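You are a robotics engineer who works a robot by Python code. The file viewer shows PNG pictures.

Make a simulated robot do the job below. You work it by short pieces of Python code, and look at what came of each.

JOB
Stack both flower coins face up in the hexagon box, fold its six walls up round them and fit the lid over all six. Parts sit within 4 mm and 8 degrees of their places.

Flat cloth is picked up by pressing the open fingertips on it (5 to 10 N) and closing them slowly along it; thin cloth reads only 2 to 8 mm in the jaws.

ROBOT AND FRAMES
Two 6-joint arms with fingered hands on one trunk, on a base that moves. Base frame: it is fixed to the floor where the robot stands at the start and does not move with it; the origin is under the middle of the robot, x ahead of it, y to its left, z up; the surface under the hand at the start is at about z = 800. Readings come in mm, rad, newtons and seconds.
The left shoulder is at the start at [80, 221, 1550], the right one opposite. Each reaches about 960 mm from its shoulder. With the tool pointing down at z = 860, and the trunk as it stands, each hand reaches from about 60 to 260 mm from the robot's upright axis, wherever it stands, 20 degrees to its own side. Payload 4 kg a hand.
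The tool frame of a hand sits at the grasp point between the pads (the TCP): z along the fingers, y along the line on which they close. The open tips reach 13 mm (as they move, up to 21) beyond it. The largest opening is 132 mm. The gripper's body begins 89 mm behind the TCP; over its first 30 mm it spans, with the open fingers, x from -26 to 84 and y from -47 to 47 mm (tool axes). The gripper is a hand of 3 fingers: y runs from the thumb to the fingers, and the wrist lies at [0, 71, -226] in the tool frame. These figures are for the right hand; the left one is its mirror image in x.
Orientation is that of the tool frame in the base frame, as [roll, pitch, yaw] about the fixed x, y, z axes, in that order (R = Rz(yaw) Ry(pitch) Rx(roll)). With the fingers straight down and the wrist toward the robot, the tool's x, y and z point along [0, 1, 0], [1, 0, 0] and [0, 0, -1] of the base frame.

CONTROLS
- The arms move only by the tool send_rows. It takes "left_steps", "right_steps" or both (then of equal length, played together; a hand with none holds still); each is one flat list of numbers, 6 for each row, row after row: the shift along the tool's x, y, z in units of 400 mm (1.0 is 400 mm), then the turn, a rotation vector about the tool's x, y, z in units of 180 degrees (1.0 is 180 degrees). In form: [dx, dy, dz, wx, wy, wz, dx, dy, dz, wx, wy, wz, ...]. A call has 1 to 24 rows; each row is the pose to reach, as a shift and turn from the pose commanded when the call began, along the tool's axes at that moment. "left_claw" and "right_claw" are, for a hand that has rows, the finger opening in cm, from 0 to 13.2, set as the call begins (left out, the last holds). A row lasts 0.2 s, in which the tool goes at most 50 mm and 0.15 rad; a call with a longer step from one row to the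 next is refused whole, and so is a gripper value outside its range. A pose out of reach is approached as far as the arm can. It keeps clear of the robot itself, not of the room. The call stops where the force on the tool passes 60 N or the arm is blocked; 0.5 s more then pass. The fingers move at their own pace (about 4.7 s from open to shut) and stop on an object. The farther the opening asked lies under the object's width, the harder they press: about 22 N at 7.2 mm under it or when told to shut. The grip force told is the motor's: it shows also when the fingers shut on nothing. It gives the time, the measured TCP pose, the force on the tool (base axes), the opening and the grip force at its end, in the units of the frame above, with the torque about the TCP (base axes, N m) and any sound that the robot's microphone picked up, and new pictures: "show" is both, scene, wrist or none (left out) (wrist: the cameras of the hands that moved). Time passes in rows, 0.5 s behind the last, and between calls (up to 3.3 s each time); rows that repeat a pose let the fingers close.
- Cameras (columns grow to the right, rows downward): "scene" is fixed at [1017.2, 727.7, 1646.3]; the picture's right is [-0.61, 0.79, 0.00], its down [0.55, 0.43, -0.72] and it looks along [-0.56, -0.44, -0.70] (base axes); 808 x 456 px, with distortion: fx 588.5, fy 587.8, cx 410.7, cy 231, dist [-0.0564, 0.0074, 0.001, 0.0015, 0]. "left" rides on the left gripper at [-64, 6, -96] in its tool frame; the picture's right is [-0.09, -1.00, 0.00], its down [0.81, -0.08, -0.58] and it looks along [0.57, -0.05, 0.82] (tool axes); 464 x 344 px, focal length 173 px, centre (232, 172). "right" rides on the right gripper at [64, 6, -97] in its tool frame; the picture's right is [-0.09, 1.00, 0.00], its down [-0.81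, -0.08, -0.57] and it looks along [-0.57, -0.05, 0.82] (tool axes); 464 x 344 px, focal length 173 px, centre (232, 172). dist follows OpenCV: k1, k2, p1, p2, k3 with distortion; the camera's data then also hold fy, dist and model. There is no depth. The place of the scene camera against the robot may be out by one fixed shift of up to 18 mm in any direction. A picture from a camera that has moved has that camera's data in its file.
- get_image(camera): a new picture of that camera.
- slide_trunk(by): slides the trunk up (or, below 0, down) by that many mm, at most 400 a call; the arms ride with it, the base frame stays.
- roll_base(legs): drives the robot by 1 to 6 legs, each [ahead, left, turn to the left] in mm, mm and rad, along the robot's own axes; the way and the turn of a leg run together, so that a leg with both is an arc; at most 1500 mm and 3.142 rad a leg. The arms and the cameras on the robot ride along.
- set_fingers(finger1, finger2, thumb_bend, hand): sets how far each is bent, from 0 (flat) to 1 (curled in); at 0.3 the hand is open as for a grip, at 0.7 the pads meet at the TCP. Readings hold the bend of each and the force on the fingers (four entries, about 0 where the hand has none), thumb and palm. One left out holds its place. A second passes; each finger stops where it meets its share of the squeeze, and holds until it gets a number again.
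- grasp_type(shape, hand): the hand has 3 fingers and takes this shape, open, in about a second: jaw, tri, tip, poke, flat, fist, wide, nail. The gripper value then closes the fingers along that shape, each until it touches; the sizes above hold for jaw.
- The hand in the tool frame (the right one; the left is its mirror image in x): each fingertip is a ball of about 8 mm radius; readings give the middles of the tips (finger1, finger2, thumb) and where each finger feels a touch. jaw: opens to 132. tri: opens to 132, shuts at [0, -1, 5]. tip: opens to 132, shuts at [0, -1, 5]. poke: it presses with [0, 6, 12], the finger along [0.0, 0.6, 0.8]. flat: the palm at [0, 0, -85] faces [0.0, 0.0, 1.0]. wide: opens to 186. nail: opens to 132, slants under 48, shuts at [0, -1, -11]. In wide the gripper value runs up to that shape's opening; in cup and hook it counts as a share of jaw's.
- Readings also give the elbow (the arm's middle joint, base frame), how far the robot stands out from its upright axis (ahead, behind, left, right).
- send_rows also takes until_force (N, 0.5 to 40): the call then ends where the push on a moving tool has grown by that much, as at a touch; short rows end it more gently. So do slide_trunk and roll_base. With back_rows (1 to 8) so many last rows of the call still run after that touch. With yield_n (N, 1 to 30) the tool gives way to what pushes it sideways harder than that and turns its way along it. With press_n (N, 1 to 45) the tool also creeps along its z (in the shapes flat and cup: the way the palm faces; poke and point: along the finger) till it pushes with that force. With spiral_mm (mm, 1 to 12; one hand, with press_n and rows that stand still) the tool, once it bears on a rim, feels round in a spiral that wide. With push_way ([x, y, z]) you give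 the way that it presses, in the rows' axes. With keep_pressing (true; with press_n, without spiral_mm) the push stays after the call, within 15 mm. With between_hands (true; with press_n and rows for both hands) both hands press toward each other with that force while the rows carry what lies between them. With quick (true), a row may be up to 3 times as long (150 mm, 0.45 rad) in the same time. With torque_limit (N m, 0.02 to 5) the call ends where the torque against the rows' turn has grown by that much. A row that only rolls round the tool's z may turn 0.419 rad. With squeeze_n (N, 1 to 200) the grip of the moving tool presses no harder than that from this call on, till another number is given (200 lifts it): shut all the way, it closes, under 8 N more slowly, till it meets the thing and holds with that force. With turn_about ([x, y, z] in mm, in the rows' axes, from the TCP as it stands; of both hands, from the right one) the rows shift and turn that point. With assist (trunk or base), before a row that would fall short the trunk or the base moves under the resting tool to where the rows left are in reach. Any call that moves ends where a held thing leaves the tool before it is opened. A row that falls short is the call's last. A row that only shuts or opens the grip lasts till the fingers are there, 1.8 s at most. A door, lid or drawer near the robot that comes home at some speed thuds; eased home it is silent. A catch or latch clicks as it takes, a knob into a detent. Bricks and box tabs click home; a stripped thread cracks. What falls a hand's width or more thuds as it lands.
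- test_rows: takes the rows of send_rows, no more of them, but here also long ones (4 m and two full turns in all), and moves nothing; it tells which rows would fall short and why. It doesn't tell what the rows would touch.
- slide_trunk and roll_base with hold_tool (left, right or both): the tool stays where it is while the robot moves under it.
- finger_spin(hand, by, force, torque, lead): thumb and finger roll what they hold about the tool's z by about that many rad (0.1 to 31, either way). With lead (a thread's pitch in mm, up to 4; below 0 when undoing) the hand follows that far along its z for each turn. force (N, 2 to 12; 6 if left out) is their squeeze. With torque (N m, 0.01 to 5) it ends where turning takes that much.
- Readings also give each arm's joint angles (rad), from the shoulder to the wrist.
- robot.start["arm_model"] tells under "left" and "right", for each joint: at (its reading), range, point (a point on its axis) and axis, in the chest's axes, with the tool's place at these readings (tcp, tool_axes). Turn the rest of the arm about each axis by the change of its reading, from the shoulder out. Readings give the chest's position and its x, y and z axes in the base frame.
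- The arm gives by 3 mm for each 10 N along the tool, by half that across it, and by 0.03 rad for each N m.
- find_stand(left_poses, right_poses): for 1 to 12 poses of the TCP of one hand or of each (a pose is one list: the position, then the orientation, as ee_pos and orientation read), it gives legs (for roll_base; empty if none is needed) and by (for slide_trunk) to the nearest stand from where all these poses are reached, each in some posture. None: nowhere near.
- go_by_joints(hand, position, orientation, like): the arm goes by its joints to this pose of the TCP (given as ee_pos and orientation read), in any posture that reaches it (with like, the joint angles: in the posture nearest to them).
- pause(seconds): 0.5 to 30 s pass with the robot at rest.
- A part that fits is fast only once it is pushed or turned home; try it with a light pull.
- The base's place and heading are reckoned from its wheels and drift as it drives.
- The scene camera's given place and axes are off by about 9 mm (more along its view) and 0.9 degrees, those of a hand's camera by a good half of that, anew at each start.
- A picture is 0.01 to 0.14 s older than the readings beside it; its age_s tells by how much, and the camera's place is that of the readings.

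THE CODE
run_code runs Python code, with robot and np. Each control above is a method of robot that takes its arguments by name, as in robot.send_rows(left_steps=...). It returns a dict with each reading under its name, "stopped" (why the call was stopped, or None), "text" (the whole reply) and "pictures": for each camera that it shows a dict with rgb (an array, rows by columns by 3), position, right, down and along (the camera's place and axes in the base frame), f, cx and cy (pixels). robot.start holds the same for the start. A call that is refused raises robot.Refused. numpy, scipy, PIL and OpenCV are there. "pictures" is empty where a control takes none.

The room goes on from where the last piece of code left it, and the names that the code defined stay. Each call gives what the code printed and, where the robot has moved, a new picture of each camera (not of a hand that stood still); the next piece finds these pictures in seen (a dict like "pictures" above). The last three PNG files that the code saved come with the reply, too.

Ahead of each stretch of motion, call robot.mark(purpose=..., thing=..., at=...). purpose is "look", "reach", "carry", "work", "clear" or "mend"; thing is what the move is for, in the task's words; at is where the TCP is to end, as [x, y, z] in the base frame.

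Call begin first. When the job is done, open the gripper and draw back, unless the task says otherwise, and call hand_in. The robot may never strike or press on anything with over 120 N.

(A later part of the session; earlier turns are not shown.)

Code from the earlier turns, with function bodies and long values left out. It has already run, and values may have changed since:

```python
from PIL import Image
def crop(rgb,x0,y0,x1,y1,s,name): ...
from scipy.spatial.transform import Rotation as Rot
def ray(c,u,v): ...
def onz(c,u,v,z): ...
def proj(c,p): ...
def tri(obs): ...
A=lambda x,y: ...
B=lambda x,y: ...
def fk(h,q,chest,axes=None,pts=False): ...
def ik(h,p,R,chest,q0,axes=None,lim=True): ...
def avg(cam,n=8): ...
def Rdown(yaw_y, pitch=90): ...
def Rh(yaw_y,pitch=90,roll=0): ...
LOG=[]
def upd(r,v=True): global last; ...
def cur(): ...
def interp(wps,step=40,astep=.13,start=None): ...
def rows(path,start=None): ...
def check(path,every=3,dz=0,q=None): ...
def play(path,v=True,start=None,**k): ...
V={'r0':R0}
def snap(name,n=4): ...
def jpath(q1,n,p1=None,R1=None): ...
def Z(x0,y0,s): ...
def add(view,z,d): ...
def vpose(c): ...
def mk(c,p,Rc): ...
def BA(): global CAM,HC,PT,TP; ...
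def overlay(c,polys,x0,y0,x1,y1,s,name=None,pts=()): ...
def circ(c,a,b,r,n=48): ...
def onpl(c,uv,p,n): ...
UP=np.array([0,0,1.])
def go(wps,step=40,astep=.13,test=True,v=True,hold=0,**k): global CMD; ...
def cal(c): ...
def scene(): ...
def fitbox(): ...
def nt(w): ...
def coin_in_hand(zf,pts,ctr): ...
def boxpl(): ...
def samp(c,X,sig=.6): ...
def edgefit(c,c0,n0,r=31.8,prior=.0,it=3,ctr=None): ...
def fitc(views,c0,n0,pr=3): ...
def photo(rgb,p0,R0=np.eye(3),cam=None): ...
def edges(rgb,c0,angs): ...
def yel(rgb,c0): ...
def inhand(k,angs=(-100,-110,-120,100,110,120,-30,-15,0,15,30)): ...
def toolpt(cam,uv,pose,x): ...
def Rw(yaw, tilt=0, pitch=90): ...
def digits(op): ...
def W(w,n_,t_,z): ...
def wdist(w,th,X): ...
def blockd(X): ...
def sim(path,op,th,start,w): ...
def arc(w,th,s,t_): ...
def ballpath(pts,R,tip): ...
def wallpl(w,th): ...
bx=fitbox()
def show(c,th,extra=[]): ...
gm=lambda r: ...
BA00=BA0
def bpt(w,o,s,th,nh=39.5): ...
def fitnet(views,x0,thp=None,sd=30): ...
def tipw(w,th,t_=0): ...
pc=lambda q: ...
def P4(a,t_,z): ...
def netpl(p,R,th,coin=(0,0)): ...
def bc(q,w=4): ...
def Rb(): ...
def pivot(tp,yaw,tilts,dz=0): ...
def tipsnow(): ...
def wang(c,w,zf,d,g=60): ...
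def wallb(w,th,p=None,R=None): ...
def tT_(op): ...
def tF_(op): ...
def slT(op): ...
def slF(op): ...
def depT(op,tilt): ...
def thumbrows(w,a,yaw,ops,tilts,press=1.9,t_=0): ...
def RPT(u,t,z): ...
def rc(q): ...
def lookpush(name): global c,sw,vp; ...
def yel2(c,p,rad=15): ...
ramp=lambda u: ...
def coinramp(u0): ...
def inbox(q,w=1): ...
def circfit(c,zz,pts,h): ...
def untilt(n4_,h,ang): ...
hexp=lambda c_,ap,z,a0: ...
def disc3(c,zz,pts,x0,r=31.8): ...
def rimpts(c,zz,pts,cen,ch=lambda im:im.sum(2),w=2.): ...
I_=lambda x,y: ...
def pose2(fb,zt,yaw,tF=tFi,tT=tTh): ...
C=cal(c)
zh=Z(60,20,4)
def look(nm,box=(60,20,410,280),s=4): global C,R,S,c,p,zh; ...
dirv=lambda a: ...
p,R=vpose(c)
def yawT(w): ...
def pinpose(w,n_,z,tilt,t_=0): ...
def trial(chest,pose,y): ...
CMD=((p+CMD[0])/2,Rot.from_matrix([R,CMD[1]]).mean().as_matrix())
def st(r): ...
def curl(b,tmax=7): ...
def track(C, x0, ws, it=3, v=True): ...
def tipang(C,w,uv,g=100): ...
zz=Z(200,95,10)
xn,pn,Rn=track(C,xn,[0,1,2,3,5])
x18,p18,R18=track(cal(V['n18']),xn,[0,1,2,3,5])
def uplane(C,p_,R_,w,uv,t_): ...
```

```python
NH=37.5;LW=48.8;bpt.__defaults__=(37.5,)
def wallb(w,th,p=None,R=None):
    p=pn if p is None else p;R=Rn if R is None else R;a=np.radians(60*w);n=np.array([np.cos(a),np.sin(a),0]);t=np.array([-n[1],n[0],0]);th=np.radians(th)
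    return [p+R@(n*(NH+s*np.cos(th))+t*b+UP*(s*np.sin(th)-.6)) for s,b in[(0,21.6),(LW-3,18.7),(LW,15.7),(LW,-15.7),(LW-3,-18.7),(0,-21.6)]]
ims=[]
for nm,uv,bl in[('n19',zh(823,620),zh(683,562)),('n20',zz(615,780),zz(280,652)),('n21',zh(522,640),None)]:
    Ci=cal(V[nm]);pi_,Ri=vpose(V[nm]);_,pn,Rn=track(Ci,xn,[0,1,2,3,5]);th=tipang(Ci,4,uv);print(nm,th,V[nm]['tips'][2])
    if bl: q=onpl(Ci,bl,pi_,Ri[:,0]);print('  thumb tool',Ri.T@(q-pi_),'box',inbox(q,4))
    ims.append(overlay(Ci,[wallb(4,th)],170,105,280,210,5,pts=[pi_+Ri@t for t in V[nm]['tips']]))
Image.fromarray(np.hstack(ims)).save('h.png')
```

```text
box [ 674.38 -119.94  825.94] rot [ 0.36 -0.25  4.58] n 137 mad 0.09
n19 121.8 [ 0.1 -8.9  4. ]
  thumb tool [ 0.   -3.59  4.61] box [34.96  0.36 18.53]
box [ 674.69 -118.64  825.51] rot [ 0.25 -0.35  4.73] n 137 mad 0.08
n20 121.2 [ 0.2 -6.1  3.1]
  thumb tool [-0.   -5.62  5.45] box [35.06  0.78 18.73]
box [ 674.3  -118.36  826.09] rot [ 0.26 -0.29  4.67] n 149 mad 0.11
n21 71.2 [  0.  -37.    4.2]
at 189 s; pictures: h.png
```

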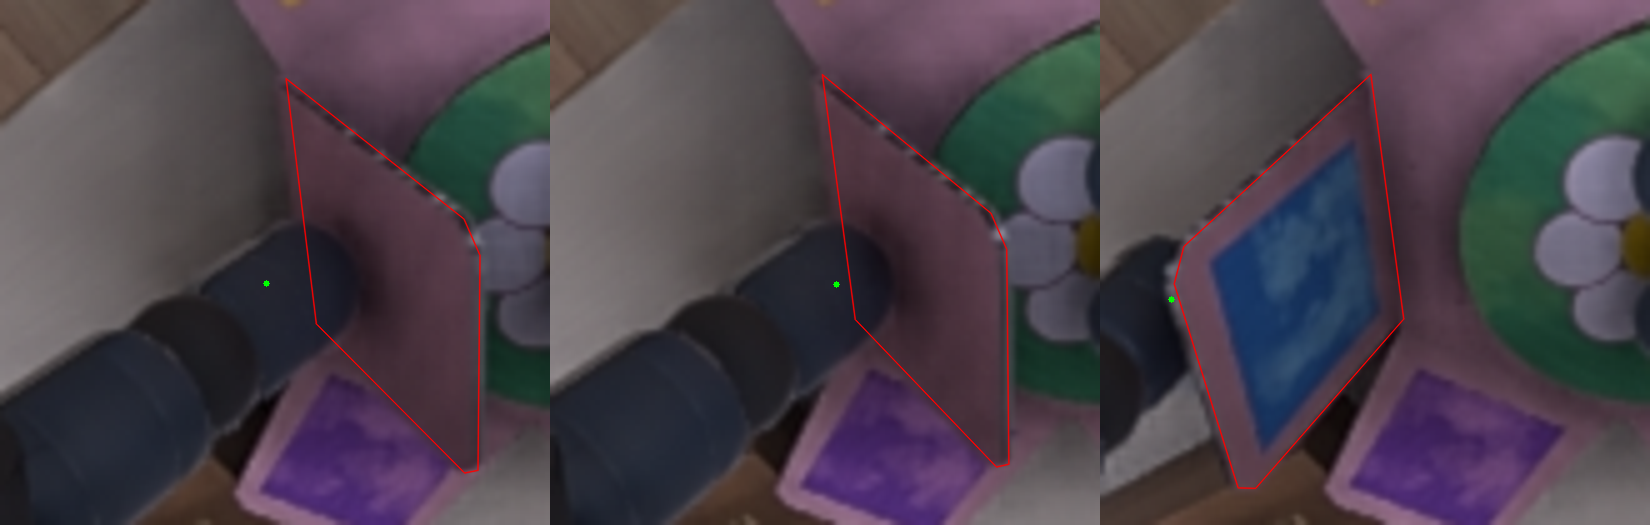

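```python
xn,pn,Rn=track(C,xn,[0,1,2,3,5]);BC=np.array([674.5,-118.6,826.3]);BA0=BA00+4.6
CMD=(p-UP*1.5,Rot.from_matrix([R,CMD[1]]).mean().as_matrix());tP=np.array([0,38.5,5.])
robot.mark(purpose='work',thing='wall of the hexagon box',at=pinpose(4,-21,841,6)[0].tolist())
r=go([(CMD[0]+UP*7,None),pinpose(4,-21,846,6)+(8,),pinpose(4,-21,843.5,6)],v=False,squeeze_n=30)
def press(n=4,hold=3): return st(go([(CMD[0],None)],hold=hold,v=False,press_n=n,keep_pressing=True,push_way=(CMD[1].T@-UP).tolist()))
r=press();r=curl(.675)
def lookw(nm,ws):
    global xn,pn,Rn,zz
    look(nm);xn,pn,Rn=track(C,xn,ws);crop(C['rgb'],170,90,320,220,8,'h.png');zz=Z(170,90,8)
lookw('n22',[0,1,2,3,5])
```

```text
box [ 674.3  -118.36  826.09] rot [ 0.26 -0.29  4.67] n 149 mad 0.11
  read-cmd [0. 0. 0.] [0. 0. 0.]
  read-cmd [ 1.5 -0.8 -3.3] [ 0.08 -0.08  0.  ]
191.3 F [0.0, 2.4, 0.0, 0.0, 0.1, 0.0] mean [0.25, 0.06, 0.46] bend [0.53, 0.52, 0.52] thumb [0.6, -39.1, 4.1] f1 [12.6, 36.3, 5.9] z [658.7, -134.8, 851.1] 4 None
192.2 F [0.0, 2.6, 0.0, 0.0, 0.4, 0.0] mean [0.04, 0.0, 2.58] bend [0.53, 0.52, 0.66] thumb [0.5, -15.1, 3.5] f1 [12.6, 36.3, 5.9] z [658.7, -134.8, 850.9] None None
192.8 F [0.1, 2.8, 0.0, 0.0, 0.2, 0.1] mean [-0.15, 0.05, 2.93] bend [0.53, 0.52, 0.67] thumb [0.5, -15.1, 3.5] f1 [12.6, 36.3, 5.9] z [658.7, -134.8, 850.9] None None
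vpose-cmd [ 1.23 -0.58 -3.41]
[ 12.86  12.25 841.32] [ 14.64 -12.66 840.59] [-38.04   0.28 849.06] box [ 675.   -119.35  826.55] rot [ 0.13 -0.16  4.67] n 141 mad 0.09
at 193 s; pictures: scene, right, s.png, h.png
```

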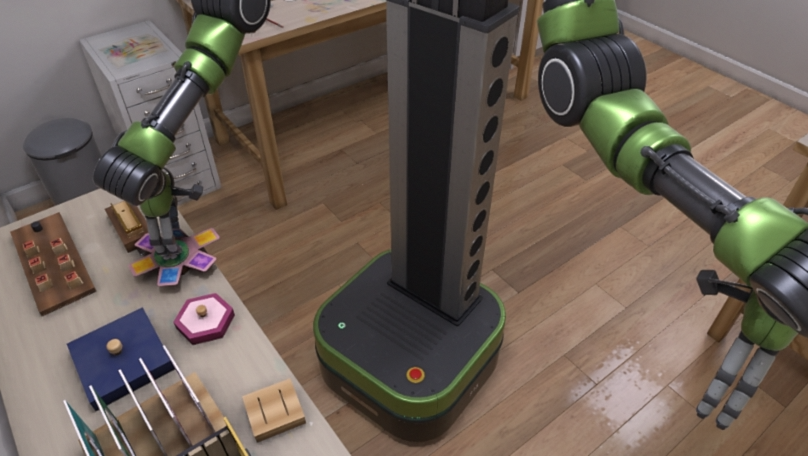

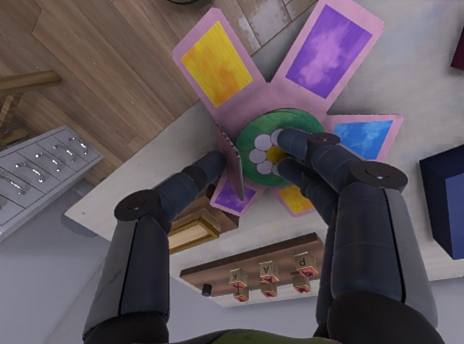

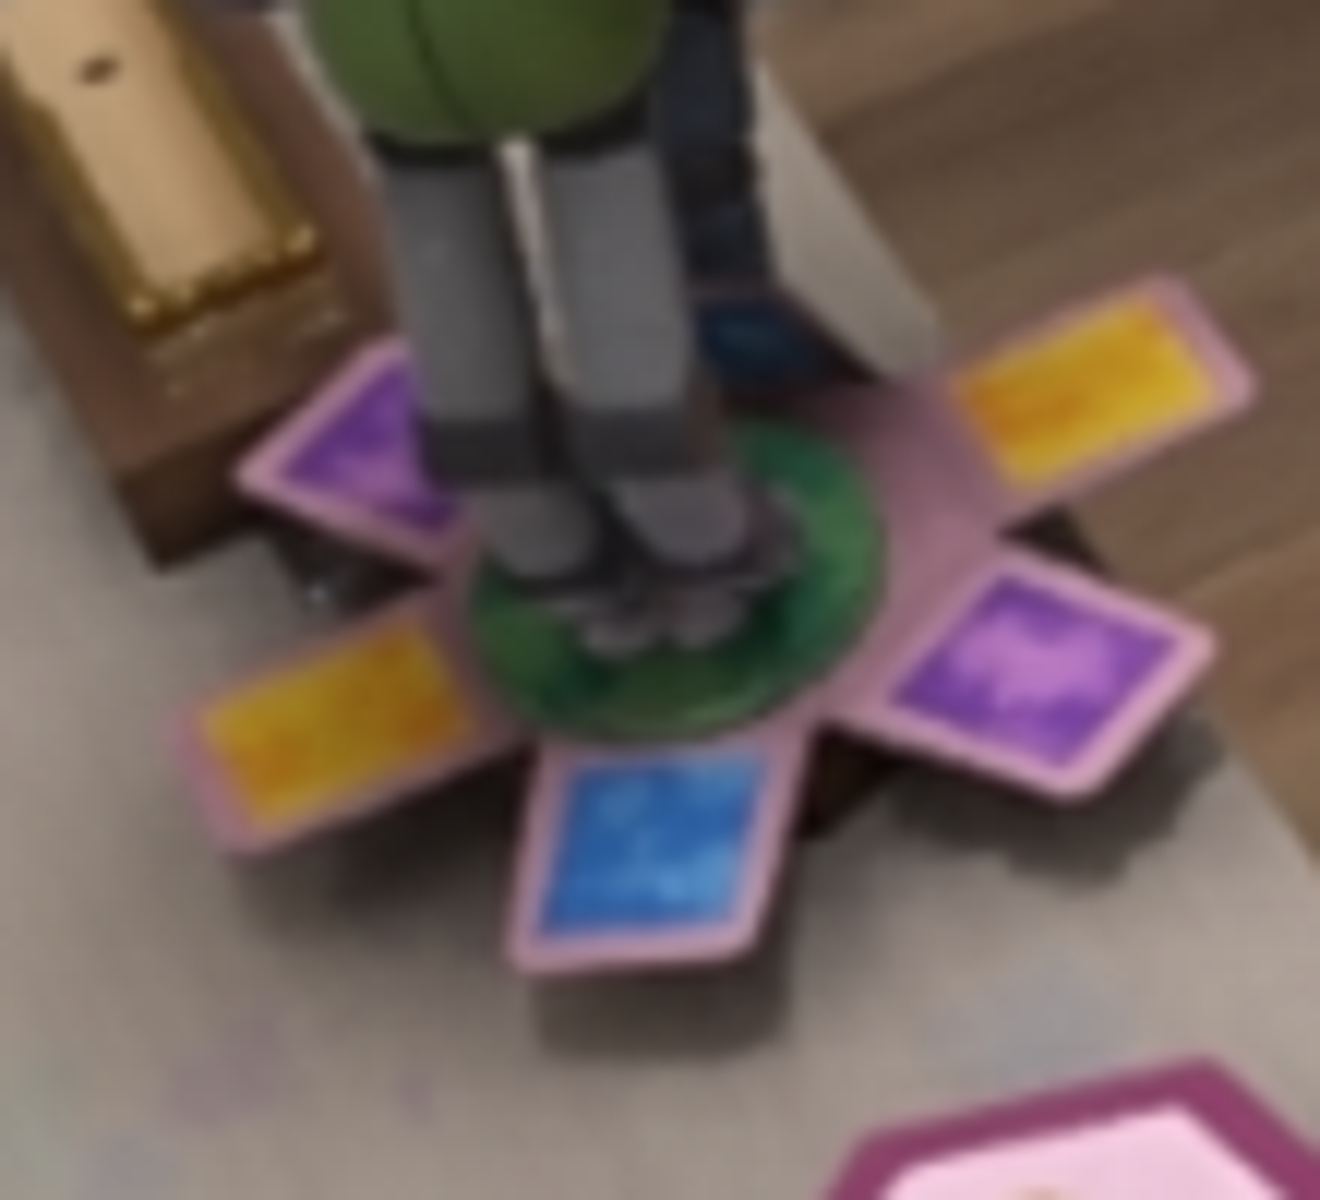

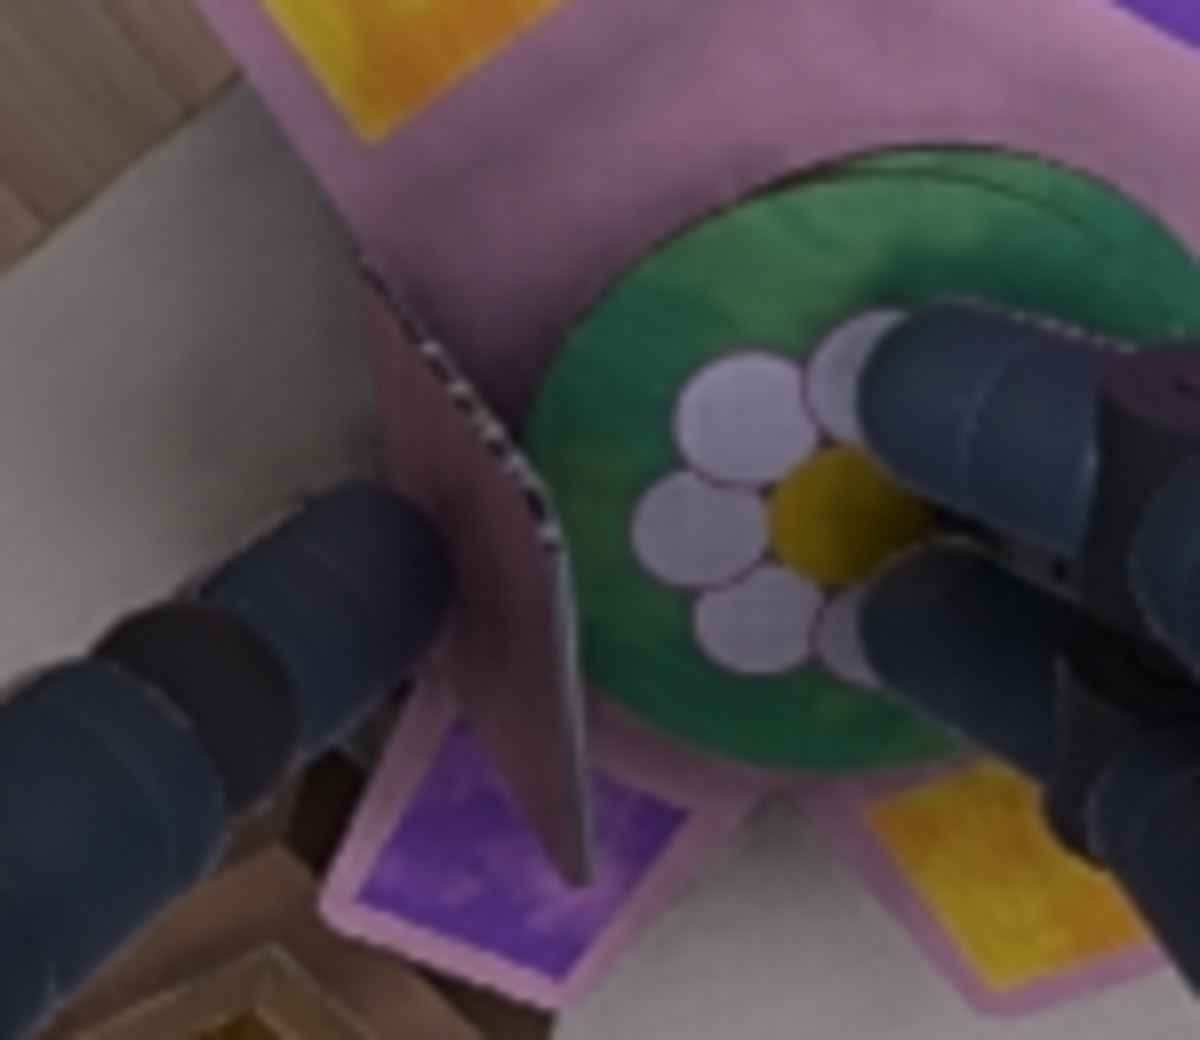

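```python
print([l['stopped'] for l in LOG[-5:]],tipang(C,4,zz(575,700)))
r=curl(.76,1.5);lookw('n23',[0,1,2,3,5])
```

```text
[None, 'stopped in row 3 (right hand): the held thing left the tool; the commanded pose is now the measured one', None, None, None] 114.9
193.8 F [0.1, 2.6, 0.1, 0.1, 0.2, 0.0] mean [-0.11, -0.22, 3.05] bend [0.53, 0.52, 0.77] thumb [0.5, 1.3, -0.2] f1 [12.6, 36.3, 5.9] z [658.7, -134.8, 850.9] None None
vpose-cmd [ 1.23 -0.53 -3.41]
[ 12.89  12.29 841.32] [ 14.67 -12.62 840.58] [-21.31   0.3  851.06] box [ 674.98 -119.35  826.54] rot [ 0.12 -0.16  4.67] n 139 mad 0.08
at 194 s; pictures: scene, right, s.png, h.png
```

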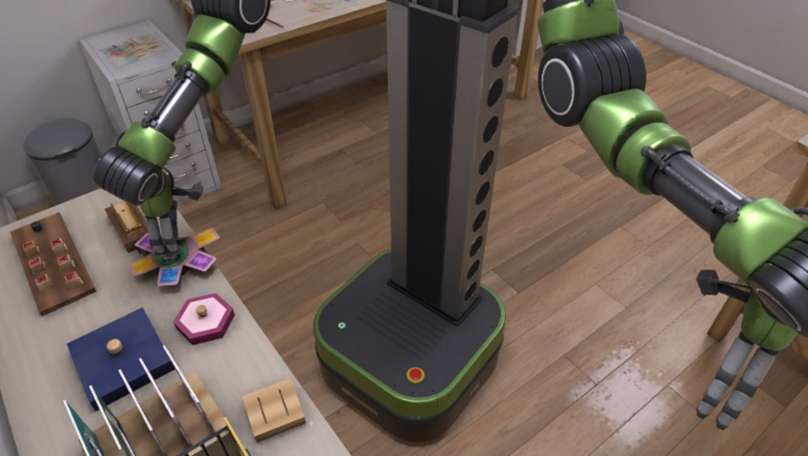

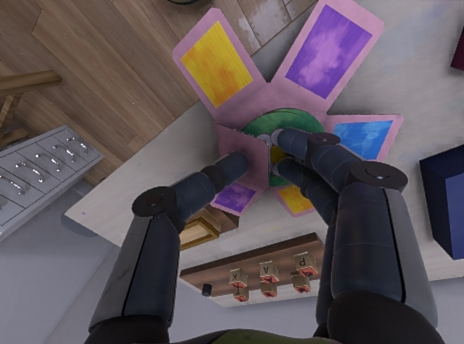

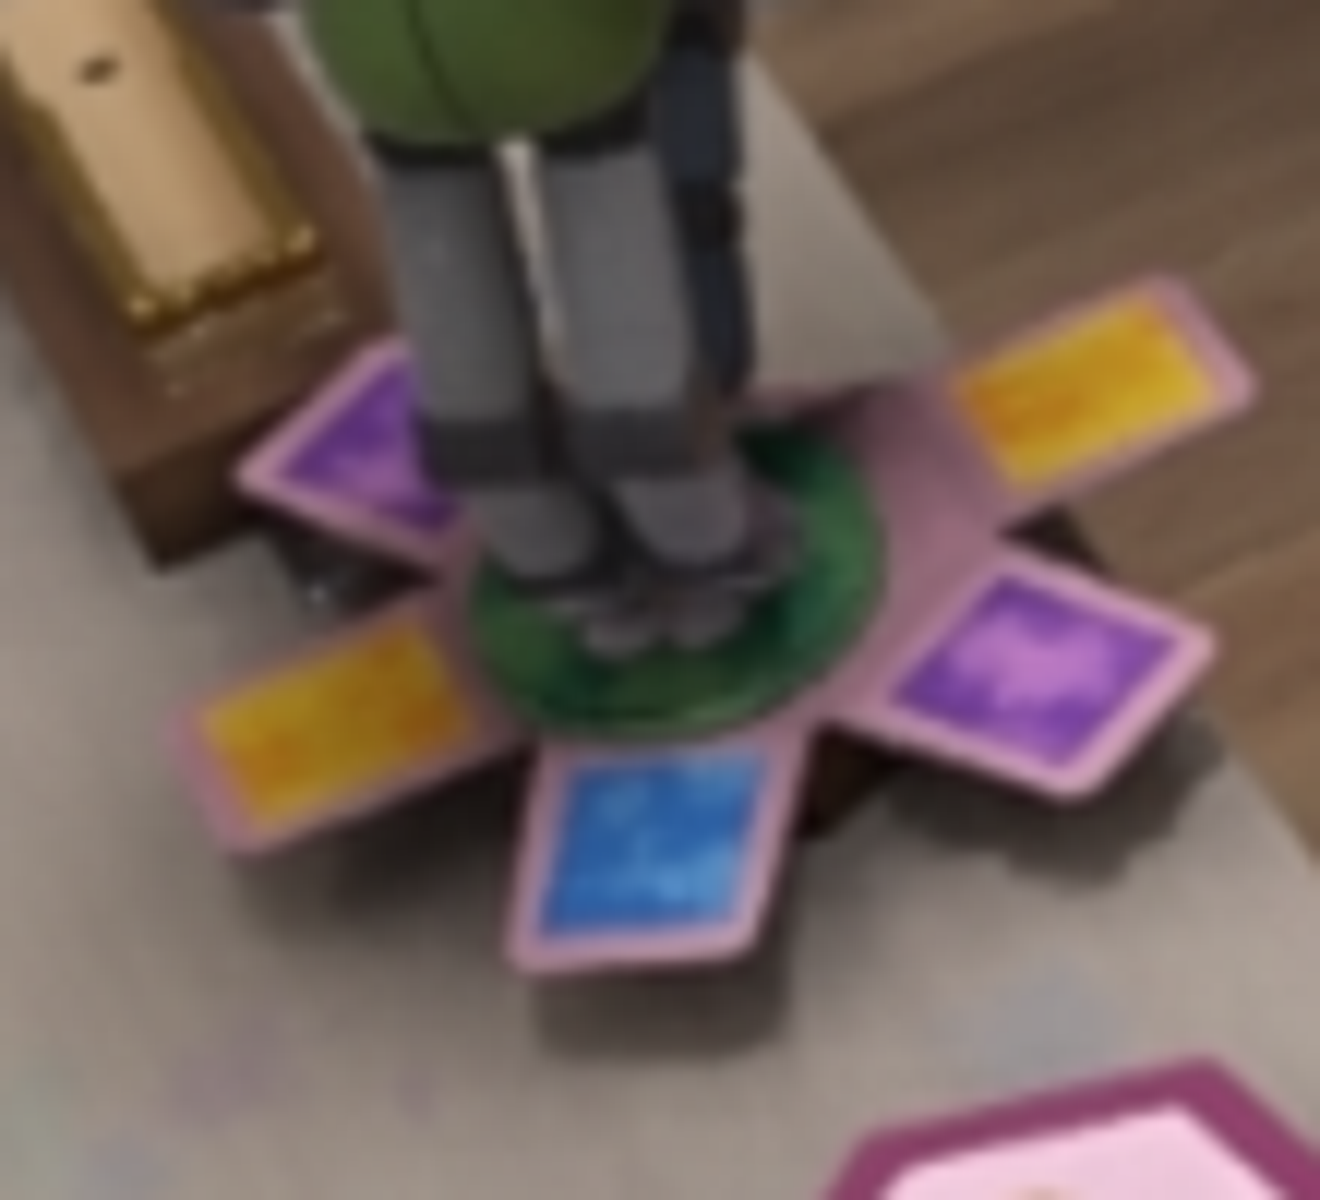

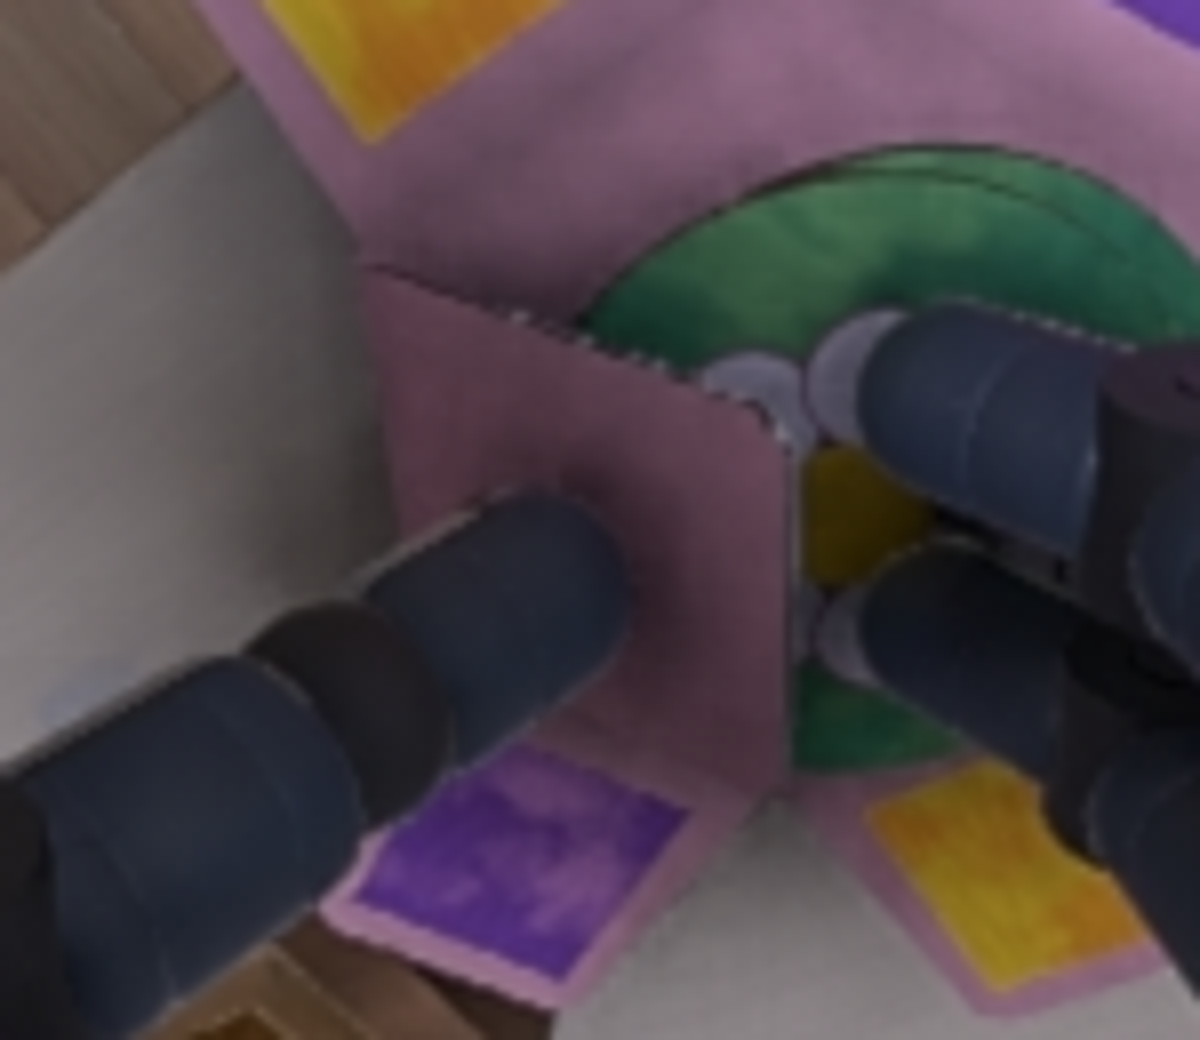

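```python
print(tipang(C,4,zz(792,600)))
r=curl(.52,2);lookw('n24',[0,1,2,3,5])
```

```text
138.7
195.3 F [0.0, 2.7, 0.1, 0.0, 0.0, 0.1] mean [-0.12, 0.04, 2.91] bend [0.53, 0.52, 0.52] thumb [0.3, -38.6, 4.0] f1 [12.6, 36.3, 5.9] z [658.7, -134.8, 850.9] None None
vpose-cmd [ 1.23 -0.53 -3.41]
[ 12.89  12.28 841.32] [ 14.67 -12.63 840.59] [-61.43   0.16 850.97] box [ 674.95 -119.36  826.57] rot [ 0.12 -0.15  4.67] n 146 mad 0.09
at 195 s; pictures: scene, right, s.png, h.png
```

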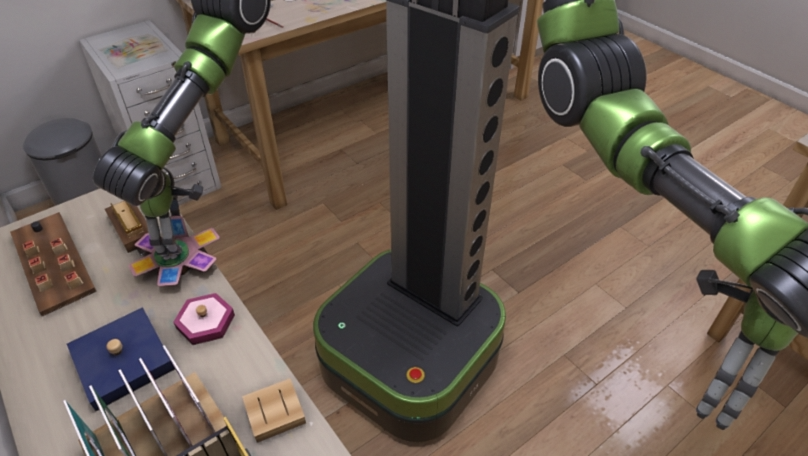

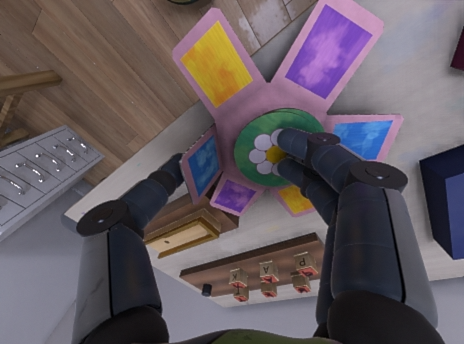

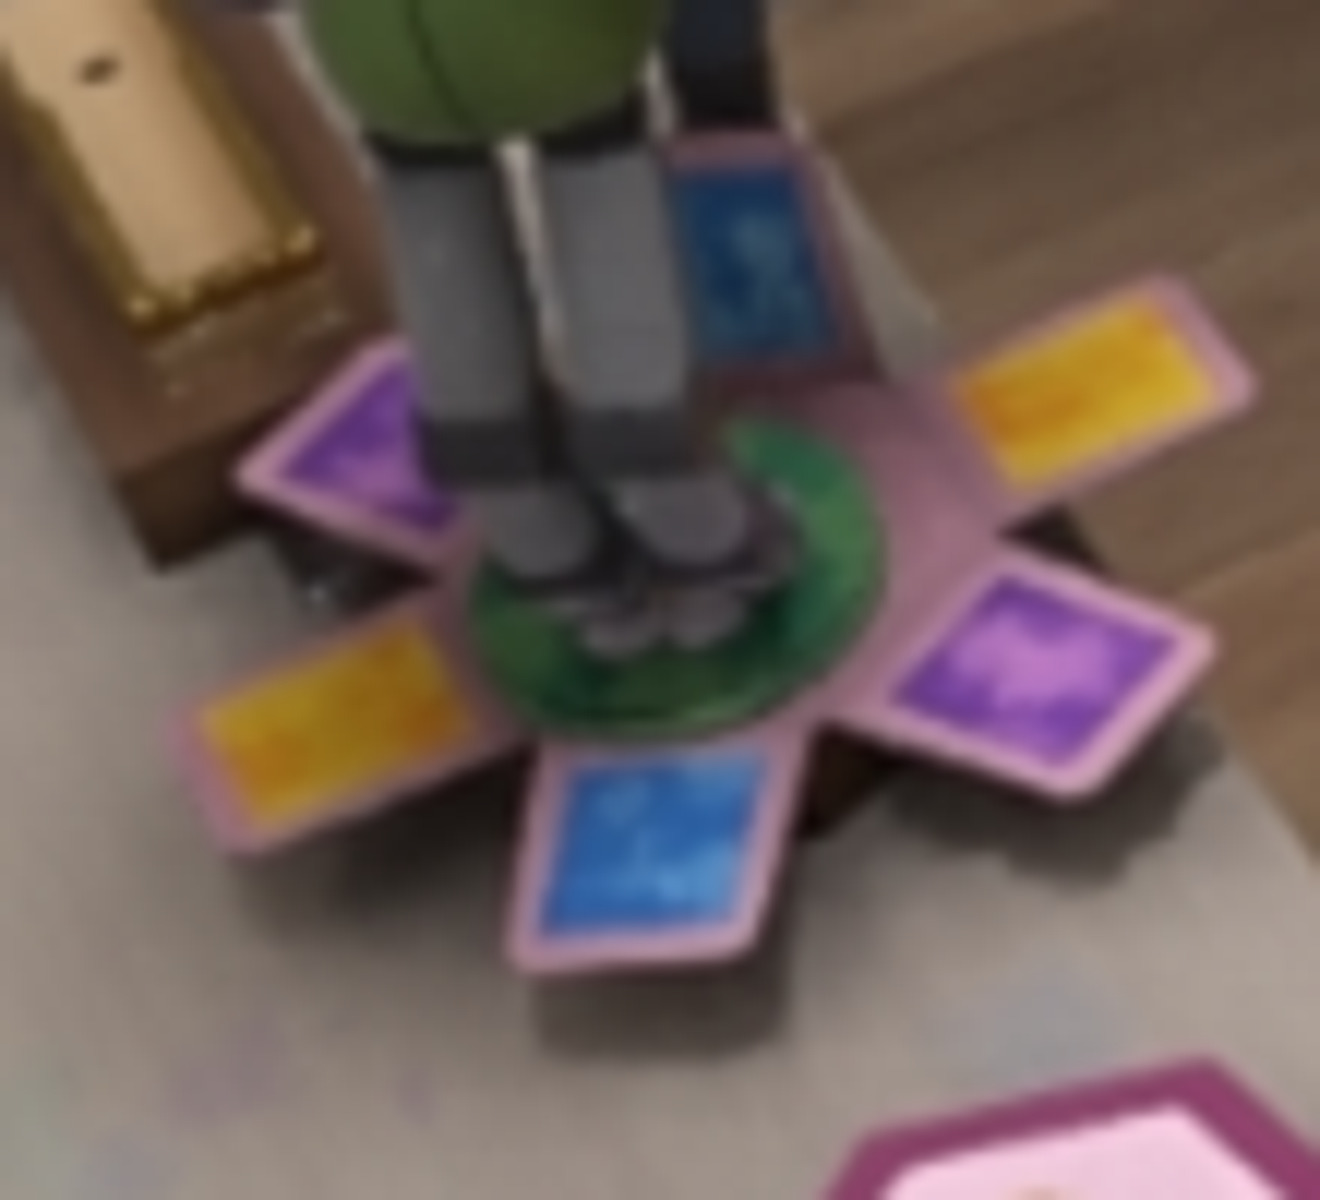

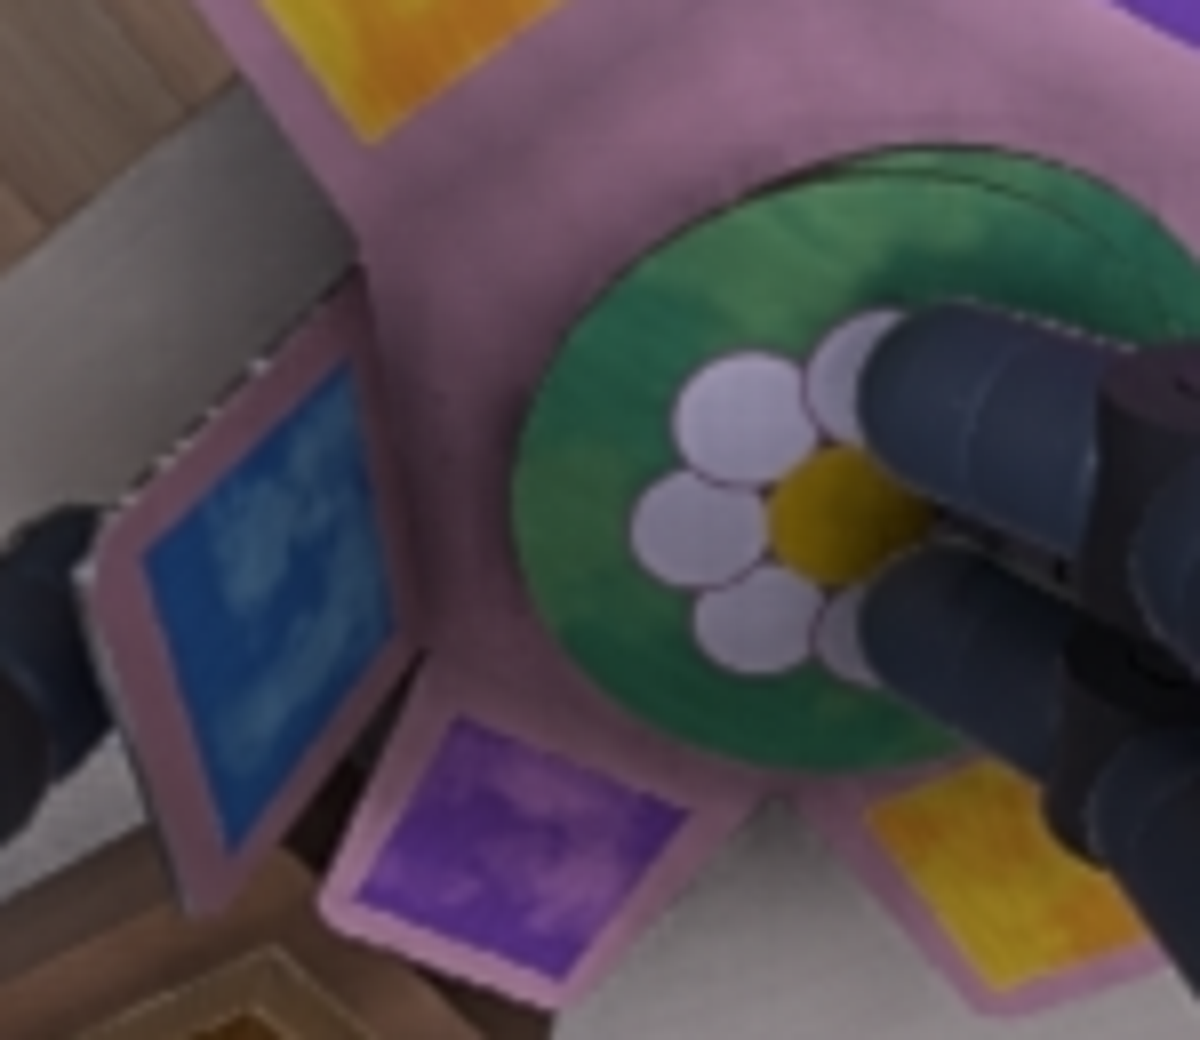

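```python
print(wang(C,4,zz,{(1,-1):(142,560),(1,1):(230,858),(0,-1):(351,358),(0,1):(396,628)}),tipang(C,4,zz(133,750),70))
for l in LOG:
    if 55<l['time']<112: print(l['time'],l['right_ee_pos'],l['right_bend'],l['right_finger forces'],l['right_fingertips'][0],l['right_fingertips'][2])
```

```text
(np.float64(75.6), array([-0.2,  0.1,  0.1,  0.4, -0.1,  0. ,  0.4,  0.1])) 75.2
56.2 [643.3, -146.3, 862.3] [0.46, 0.47, 0.46] [0.0, 0.0, 0.1, 0.0, 0.0, 0.0] [12.0, 46.4, 5.2] [-0.1, -48.2, 4.5]
58.9 [681.1, -119.6, 883.0] [0.46, 0.47, 0.46] [0.1, 0.0, 0.0, 0.1, 0.0, 0.1] [12.0, 46.4, 5.2] [-0.1, -48.2, 4.5]
61.5 [677.6, -121.5, 838.2] [0.46, 0.47, 0.46] [0.1, 0.0, 0.0, 0.1, 0.0, 0.0] [12.0, 46.4, 5.2] [-0.1, -48.2, 4.5]
63.5 [640.9, -153.9, 853.9] [0.34, 0.34, 0.33] [0.0, 0.0, 0.1, 0.1, 0.0, 0.0] [11.8, 68.0, 5.6] [-0.8, -69.8, 3.4]
65.7 [637.1, -159.0, 833.8] [0.34, 0.34, 0.33] [0.0, 0.0, 0.0, 0.1, 2.0, 0.0] [11.8, 68.0, 5.6] [-0.8, -69.8, 3.4]
67.9 [608.0, -177.3, 834.3] [0.34, 0.34, 0.34] [0.0, 0.0, 0.0, 0.0, 1.8, 0.1] [11.8, 68.0, 5.6] [-0.8, -69.8, 3.4]
70.1 [616.1, -169.6, 869.8] [0.34, 0.34, 0.33] [0.0, 0.0, 0.1, 0.1, 0.0, 0.0] [11.8, 68.0, 5.6] [0.4, -69.1, 5.1]
72.8 [657.6, -138.7, 862.9] [0.56, 0.56, 0.56] [0.0, 0.0, 0.0, 0.1, 0.1, 0.1] [12.4, 31.0, 5.1] [0.1, -31.5, 3.9]
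75.2 [670.2, -126.8, 845.2] [0.56, 0.56, 0.56] [0.2, 0.1, 0.0, 0.0, 2.8, 0.1] [12.4, 31.0, 5.1] [0.1, -31.5, 3.9]
76.6 [675.1, -124.0, 852.8] [0.56, 0.56, 0.56] [0.1, 0.1, 0.0, 0.1, 3.7, 0.0] [12.4, 31.0, 5.1] [0.1, -33.1, 4.7]
78.0 [675.0, -124.1, 853.0] [0.63, 0.63, 0.56] [0.0, 0.2, 0.0, 0.0, 3.6, 0.0] [12.4, 18.7, 7.0] [0.1, -33.1, 4.7]
80.2 [675.0, -124.1, 853.0] [0.75, 0.75, 0.56] [0.1, 0.2, 0.1, 0.0, 3.8, 0.0] [12.3, -2.5, -2.7] [0.1, -33.1, 4.7]
81.3 [675.0, -124.1, 853.0] [0.69, 0.69, 0.56] [0.1, 0.1, 0.1, 0.1, 3.5, 0.0] [11.7, 8.8, 5.2] [0.1, -33.1, 4.7]
82.3 [670.5, -124.1, 854.2] [0.69, 0.69, 0.55] [0.1, 0.0, 0.1, 0.1, 3.2, 0.0] [11.7, 8.8, 5.2] [0.2, -34.0, 4.5]
84.1 [671.6, -126.0, 853.4] [0.59, 0.59, 0.55] [0.0, 0.0, 0.0, 0.1, 2.5, 0.0] [12.2, 25.9, 5.0] [0.2, -34.0, 4.5]
86.4 [671.4, -126.1, 853.6] [0.73, 0.73, 0.56] [0.0, 0.1, 0.0, 0.0, 3.6, 0.1] [12.3, 5.2, -3.2] [0.0, -33.0, 3.9]
89.2 [673.9, -122.4, 852.6] [0.79, 0.79, 0.56] [0.1, 0.3, 0.0, 0.0, 1.9, 0.0] [11.5, -5.9, -6.6] [0.1, -31.4, 3.2]
90.5 [674.4, -122.2, 852.3] [0.79, 0.79, 0.61] [0.0, 0.1, 0.0, 0.0, 0.2, 0.0] [11.5, -5.9, -6.6] [-0.5, -25.3, 3.2]
93.0 [648.8, -145.9, 852.9] [0.79, 0.79, 0.63] [0.8, 0.8, 0.0, 0.1, 1.6, 0.0] [11.5, -5.9, -6.6] [-0.3, -20.8, 4.1]
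94.3 [648.7, -146.1, 852.7] [0.65, 0.65, 0.64] [0.0, 0.0, 0.0, 0.0, 0.1, 0.0] [12.0, 16.9, 5.4] [-0.3, -20.8, 4.1]
95.0 [648.7, -146.1, 852.7] [0.6, 0.6, 0.64] [0.0, 0.0, 0.1, 0.0, 0.1, 0.1] [11.6, 24.1, 5.1] [-0.3, -20.8, 4.1]
97.0 [662.8, -135.4, 860.8] [0.51, 0.51, 0.51] [0.0, 0.0, 0.0, 0.0, 0.0, 0.1] [11.2, 40.5, 4.5] [-0.4, -40.7, 4.7]
98.2 [664.1, -133.7, 855.0] [0.51, 0.51, 0.51] [0.1, 0.0, 0.0, 0.1, 2.7, 0.1] [11.2, 40.5, 4.5] [-0.4, -40.7, 4.7]
100.2 [678.0, -122.0, 849.5] [0.63, 0.63, 0.63] [0.1, 0.1, 0.0, 0.0, 0.1, 0.0] [11.9, 18.3, 4.6] [0.2, -20.0, 4.4]
102.4 [667.4, -131.4, 908.0] [0.63, 0.63, 0.62] [0.0, 0.0, 0.0, 0.0, 0.0, 0.0] [12.1, 19.6, 4.1] [0.2, -21.3, 3.8]
107.5 [769.0, -66.7, 879.6] [0.3, 0.3, 0.26] [0.1, 0.1, 0.0, 0.0, 0.1, 0.0] [12.3, 74.6, 5.2] [0.6, -74.7, 4.5]
110.4 [748.1, -86.4, 841.1] [0.3, 0.3, 0.26] [0.1, 0.0, 0.0, 0.0, 0.0, 0.0] [12.3, 74.6, 5.2] [0.6, -74.7, 4.5]
at 195 s; pictures: none, as the robot has not moved
```

```python
r=curl(.76,2)
r=st(upd(robot.pause(seconds=12),False));lookw('n25',[0,1,2,3,5]);crop(C['rgb'],170,90,320,220,8,'s.png');im25=Image.open('s.png').copy()
r=curl(.52,2);lookw('n26',[0,1,2,3,5]);im25.save('s.png')
```

```text
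196.7 F [0.0, 2.8, 0.0, 0.0, 0.2, 0.2] mean [0.31, -0.06, 2.8] bend [0.53, 0.52, 0.76] thumb [0.2, 0.8, -0.8] f1 [12.6, 36.3, 5.9] z [658.7, -134.8, 850.9] None None
208.7 F [0.1, 2.6, 0.1, 0.0, 0.3, 0.0] mean [-0.03, 0.07, 2.81] bend [0.53, 0.52, 0.77] thumb [0.3, 0.5, -0.1] f1 [12.6, 36.3, 5.9] z [658.7, -134.8, 850.9] None None
vpose-cmd [ 1.19 -0.55 -3.44]
[ 12.85  12.3  841.3 ] [ 14.63 -12.61 840.54] [-22.16   0.11 851.01] box [ 674.92 -119.34  826.52] rot [ 0.17 -0.13  4.66] n 137 mad 0.09
209.9 F [0.0, 2.6, 0.0, 0.0, 0.0, 0.0] mean [0.05, -0.13, 2.83] bend [0.53, 0.52, 0.52] thumb [0.1, -37.5, 4.2] f1 [12.6, 36.3, 5.9] z [658.7, -134.8, 850.9] None None
vpose-cmd [ 1.15 -0.51 -3.45]
[ 12.85  12.35 841.28] [ 14.62 -12.55 840.5 ] [-60.4    0.06 850.64] box [ 674.84 -119.33  826.52] rot [ 0.16 -0.08  4.62] n 147 mad 0.09
at 210 s; pictures: scene, h.png, s.png
```

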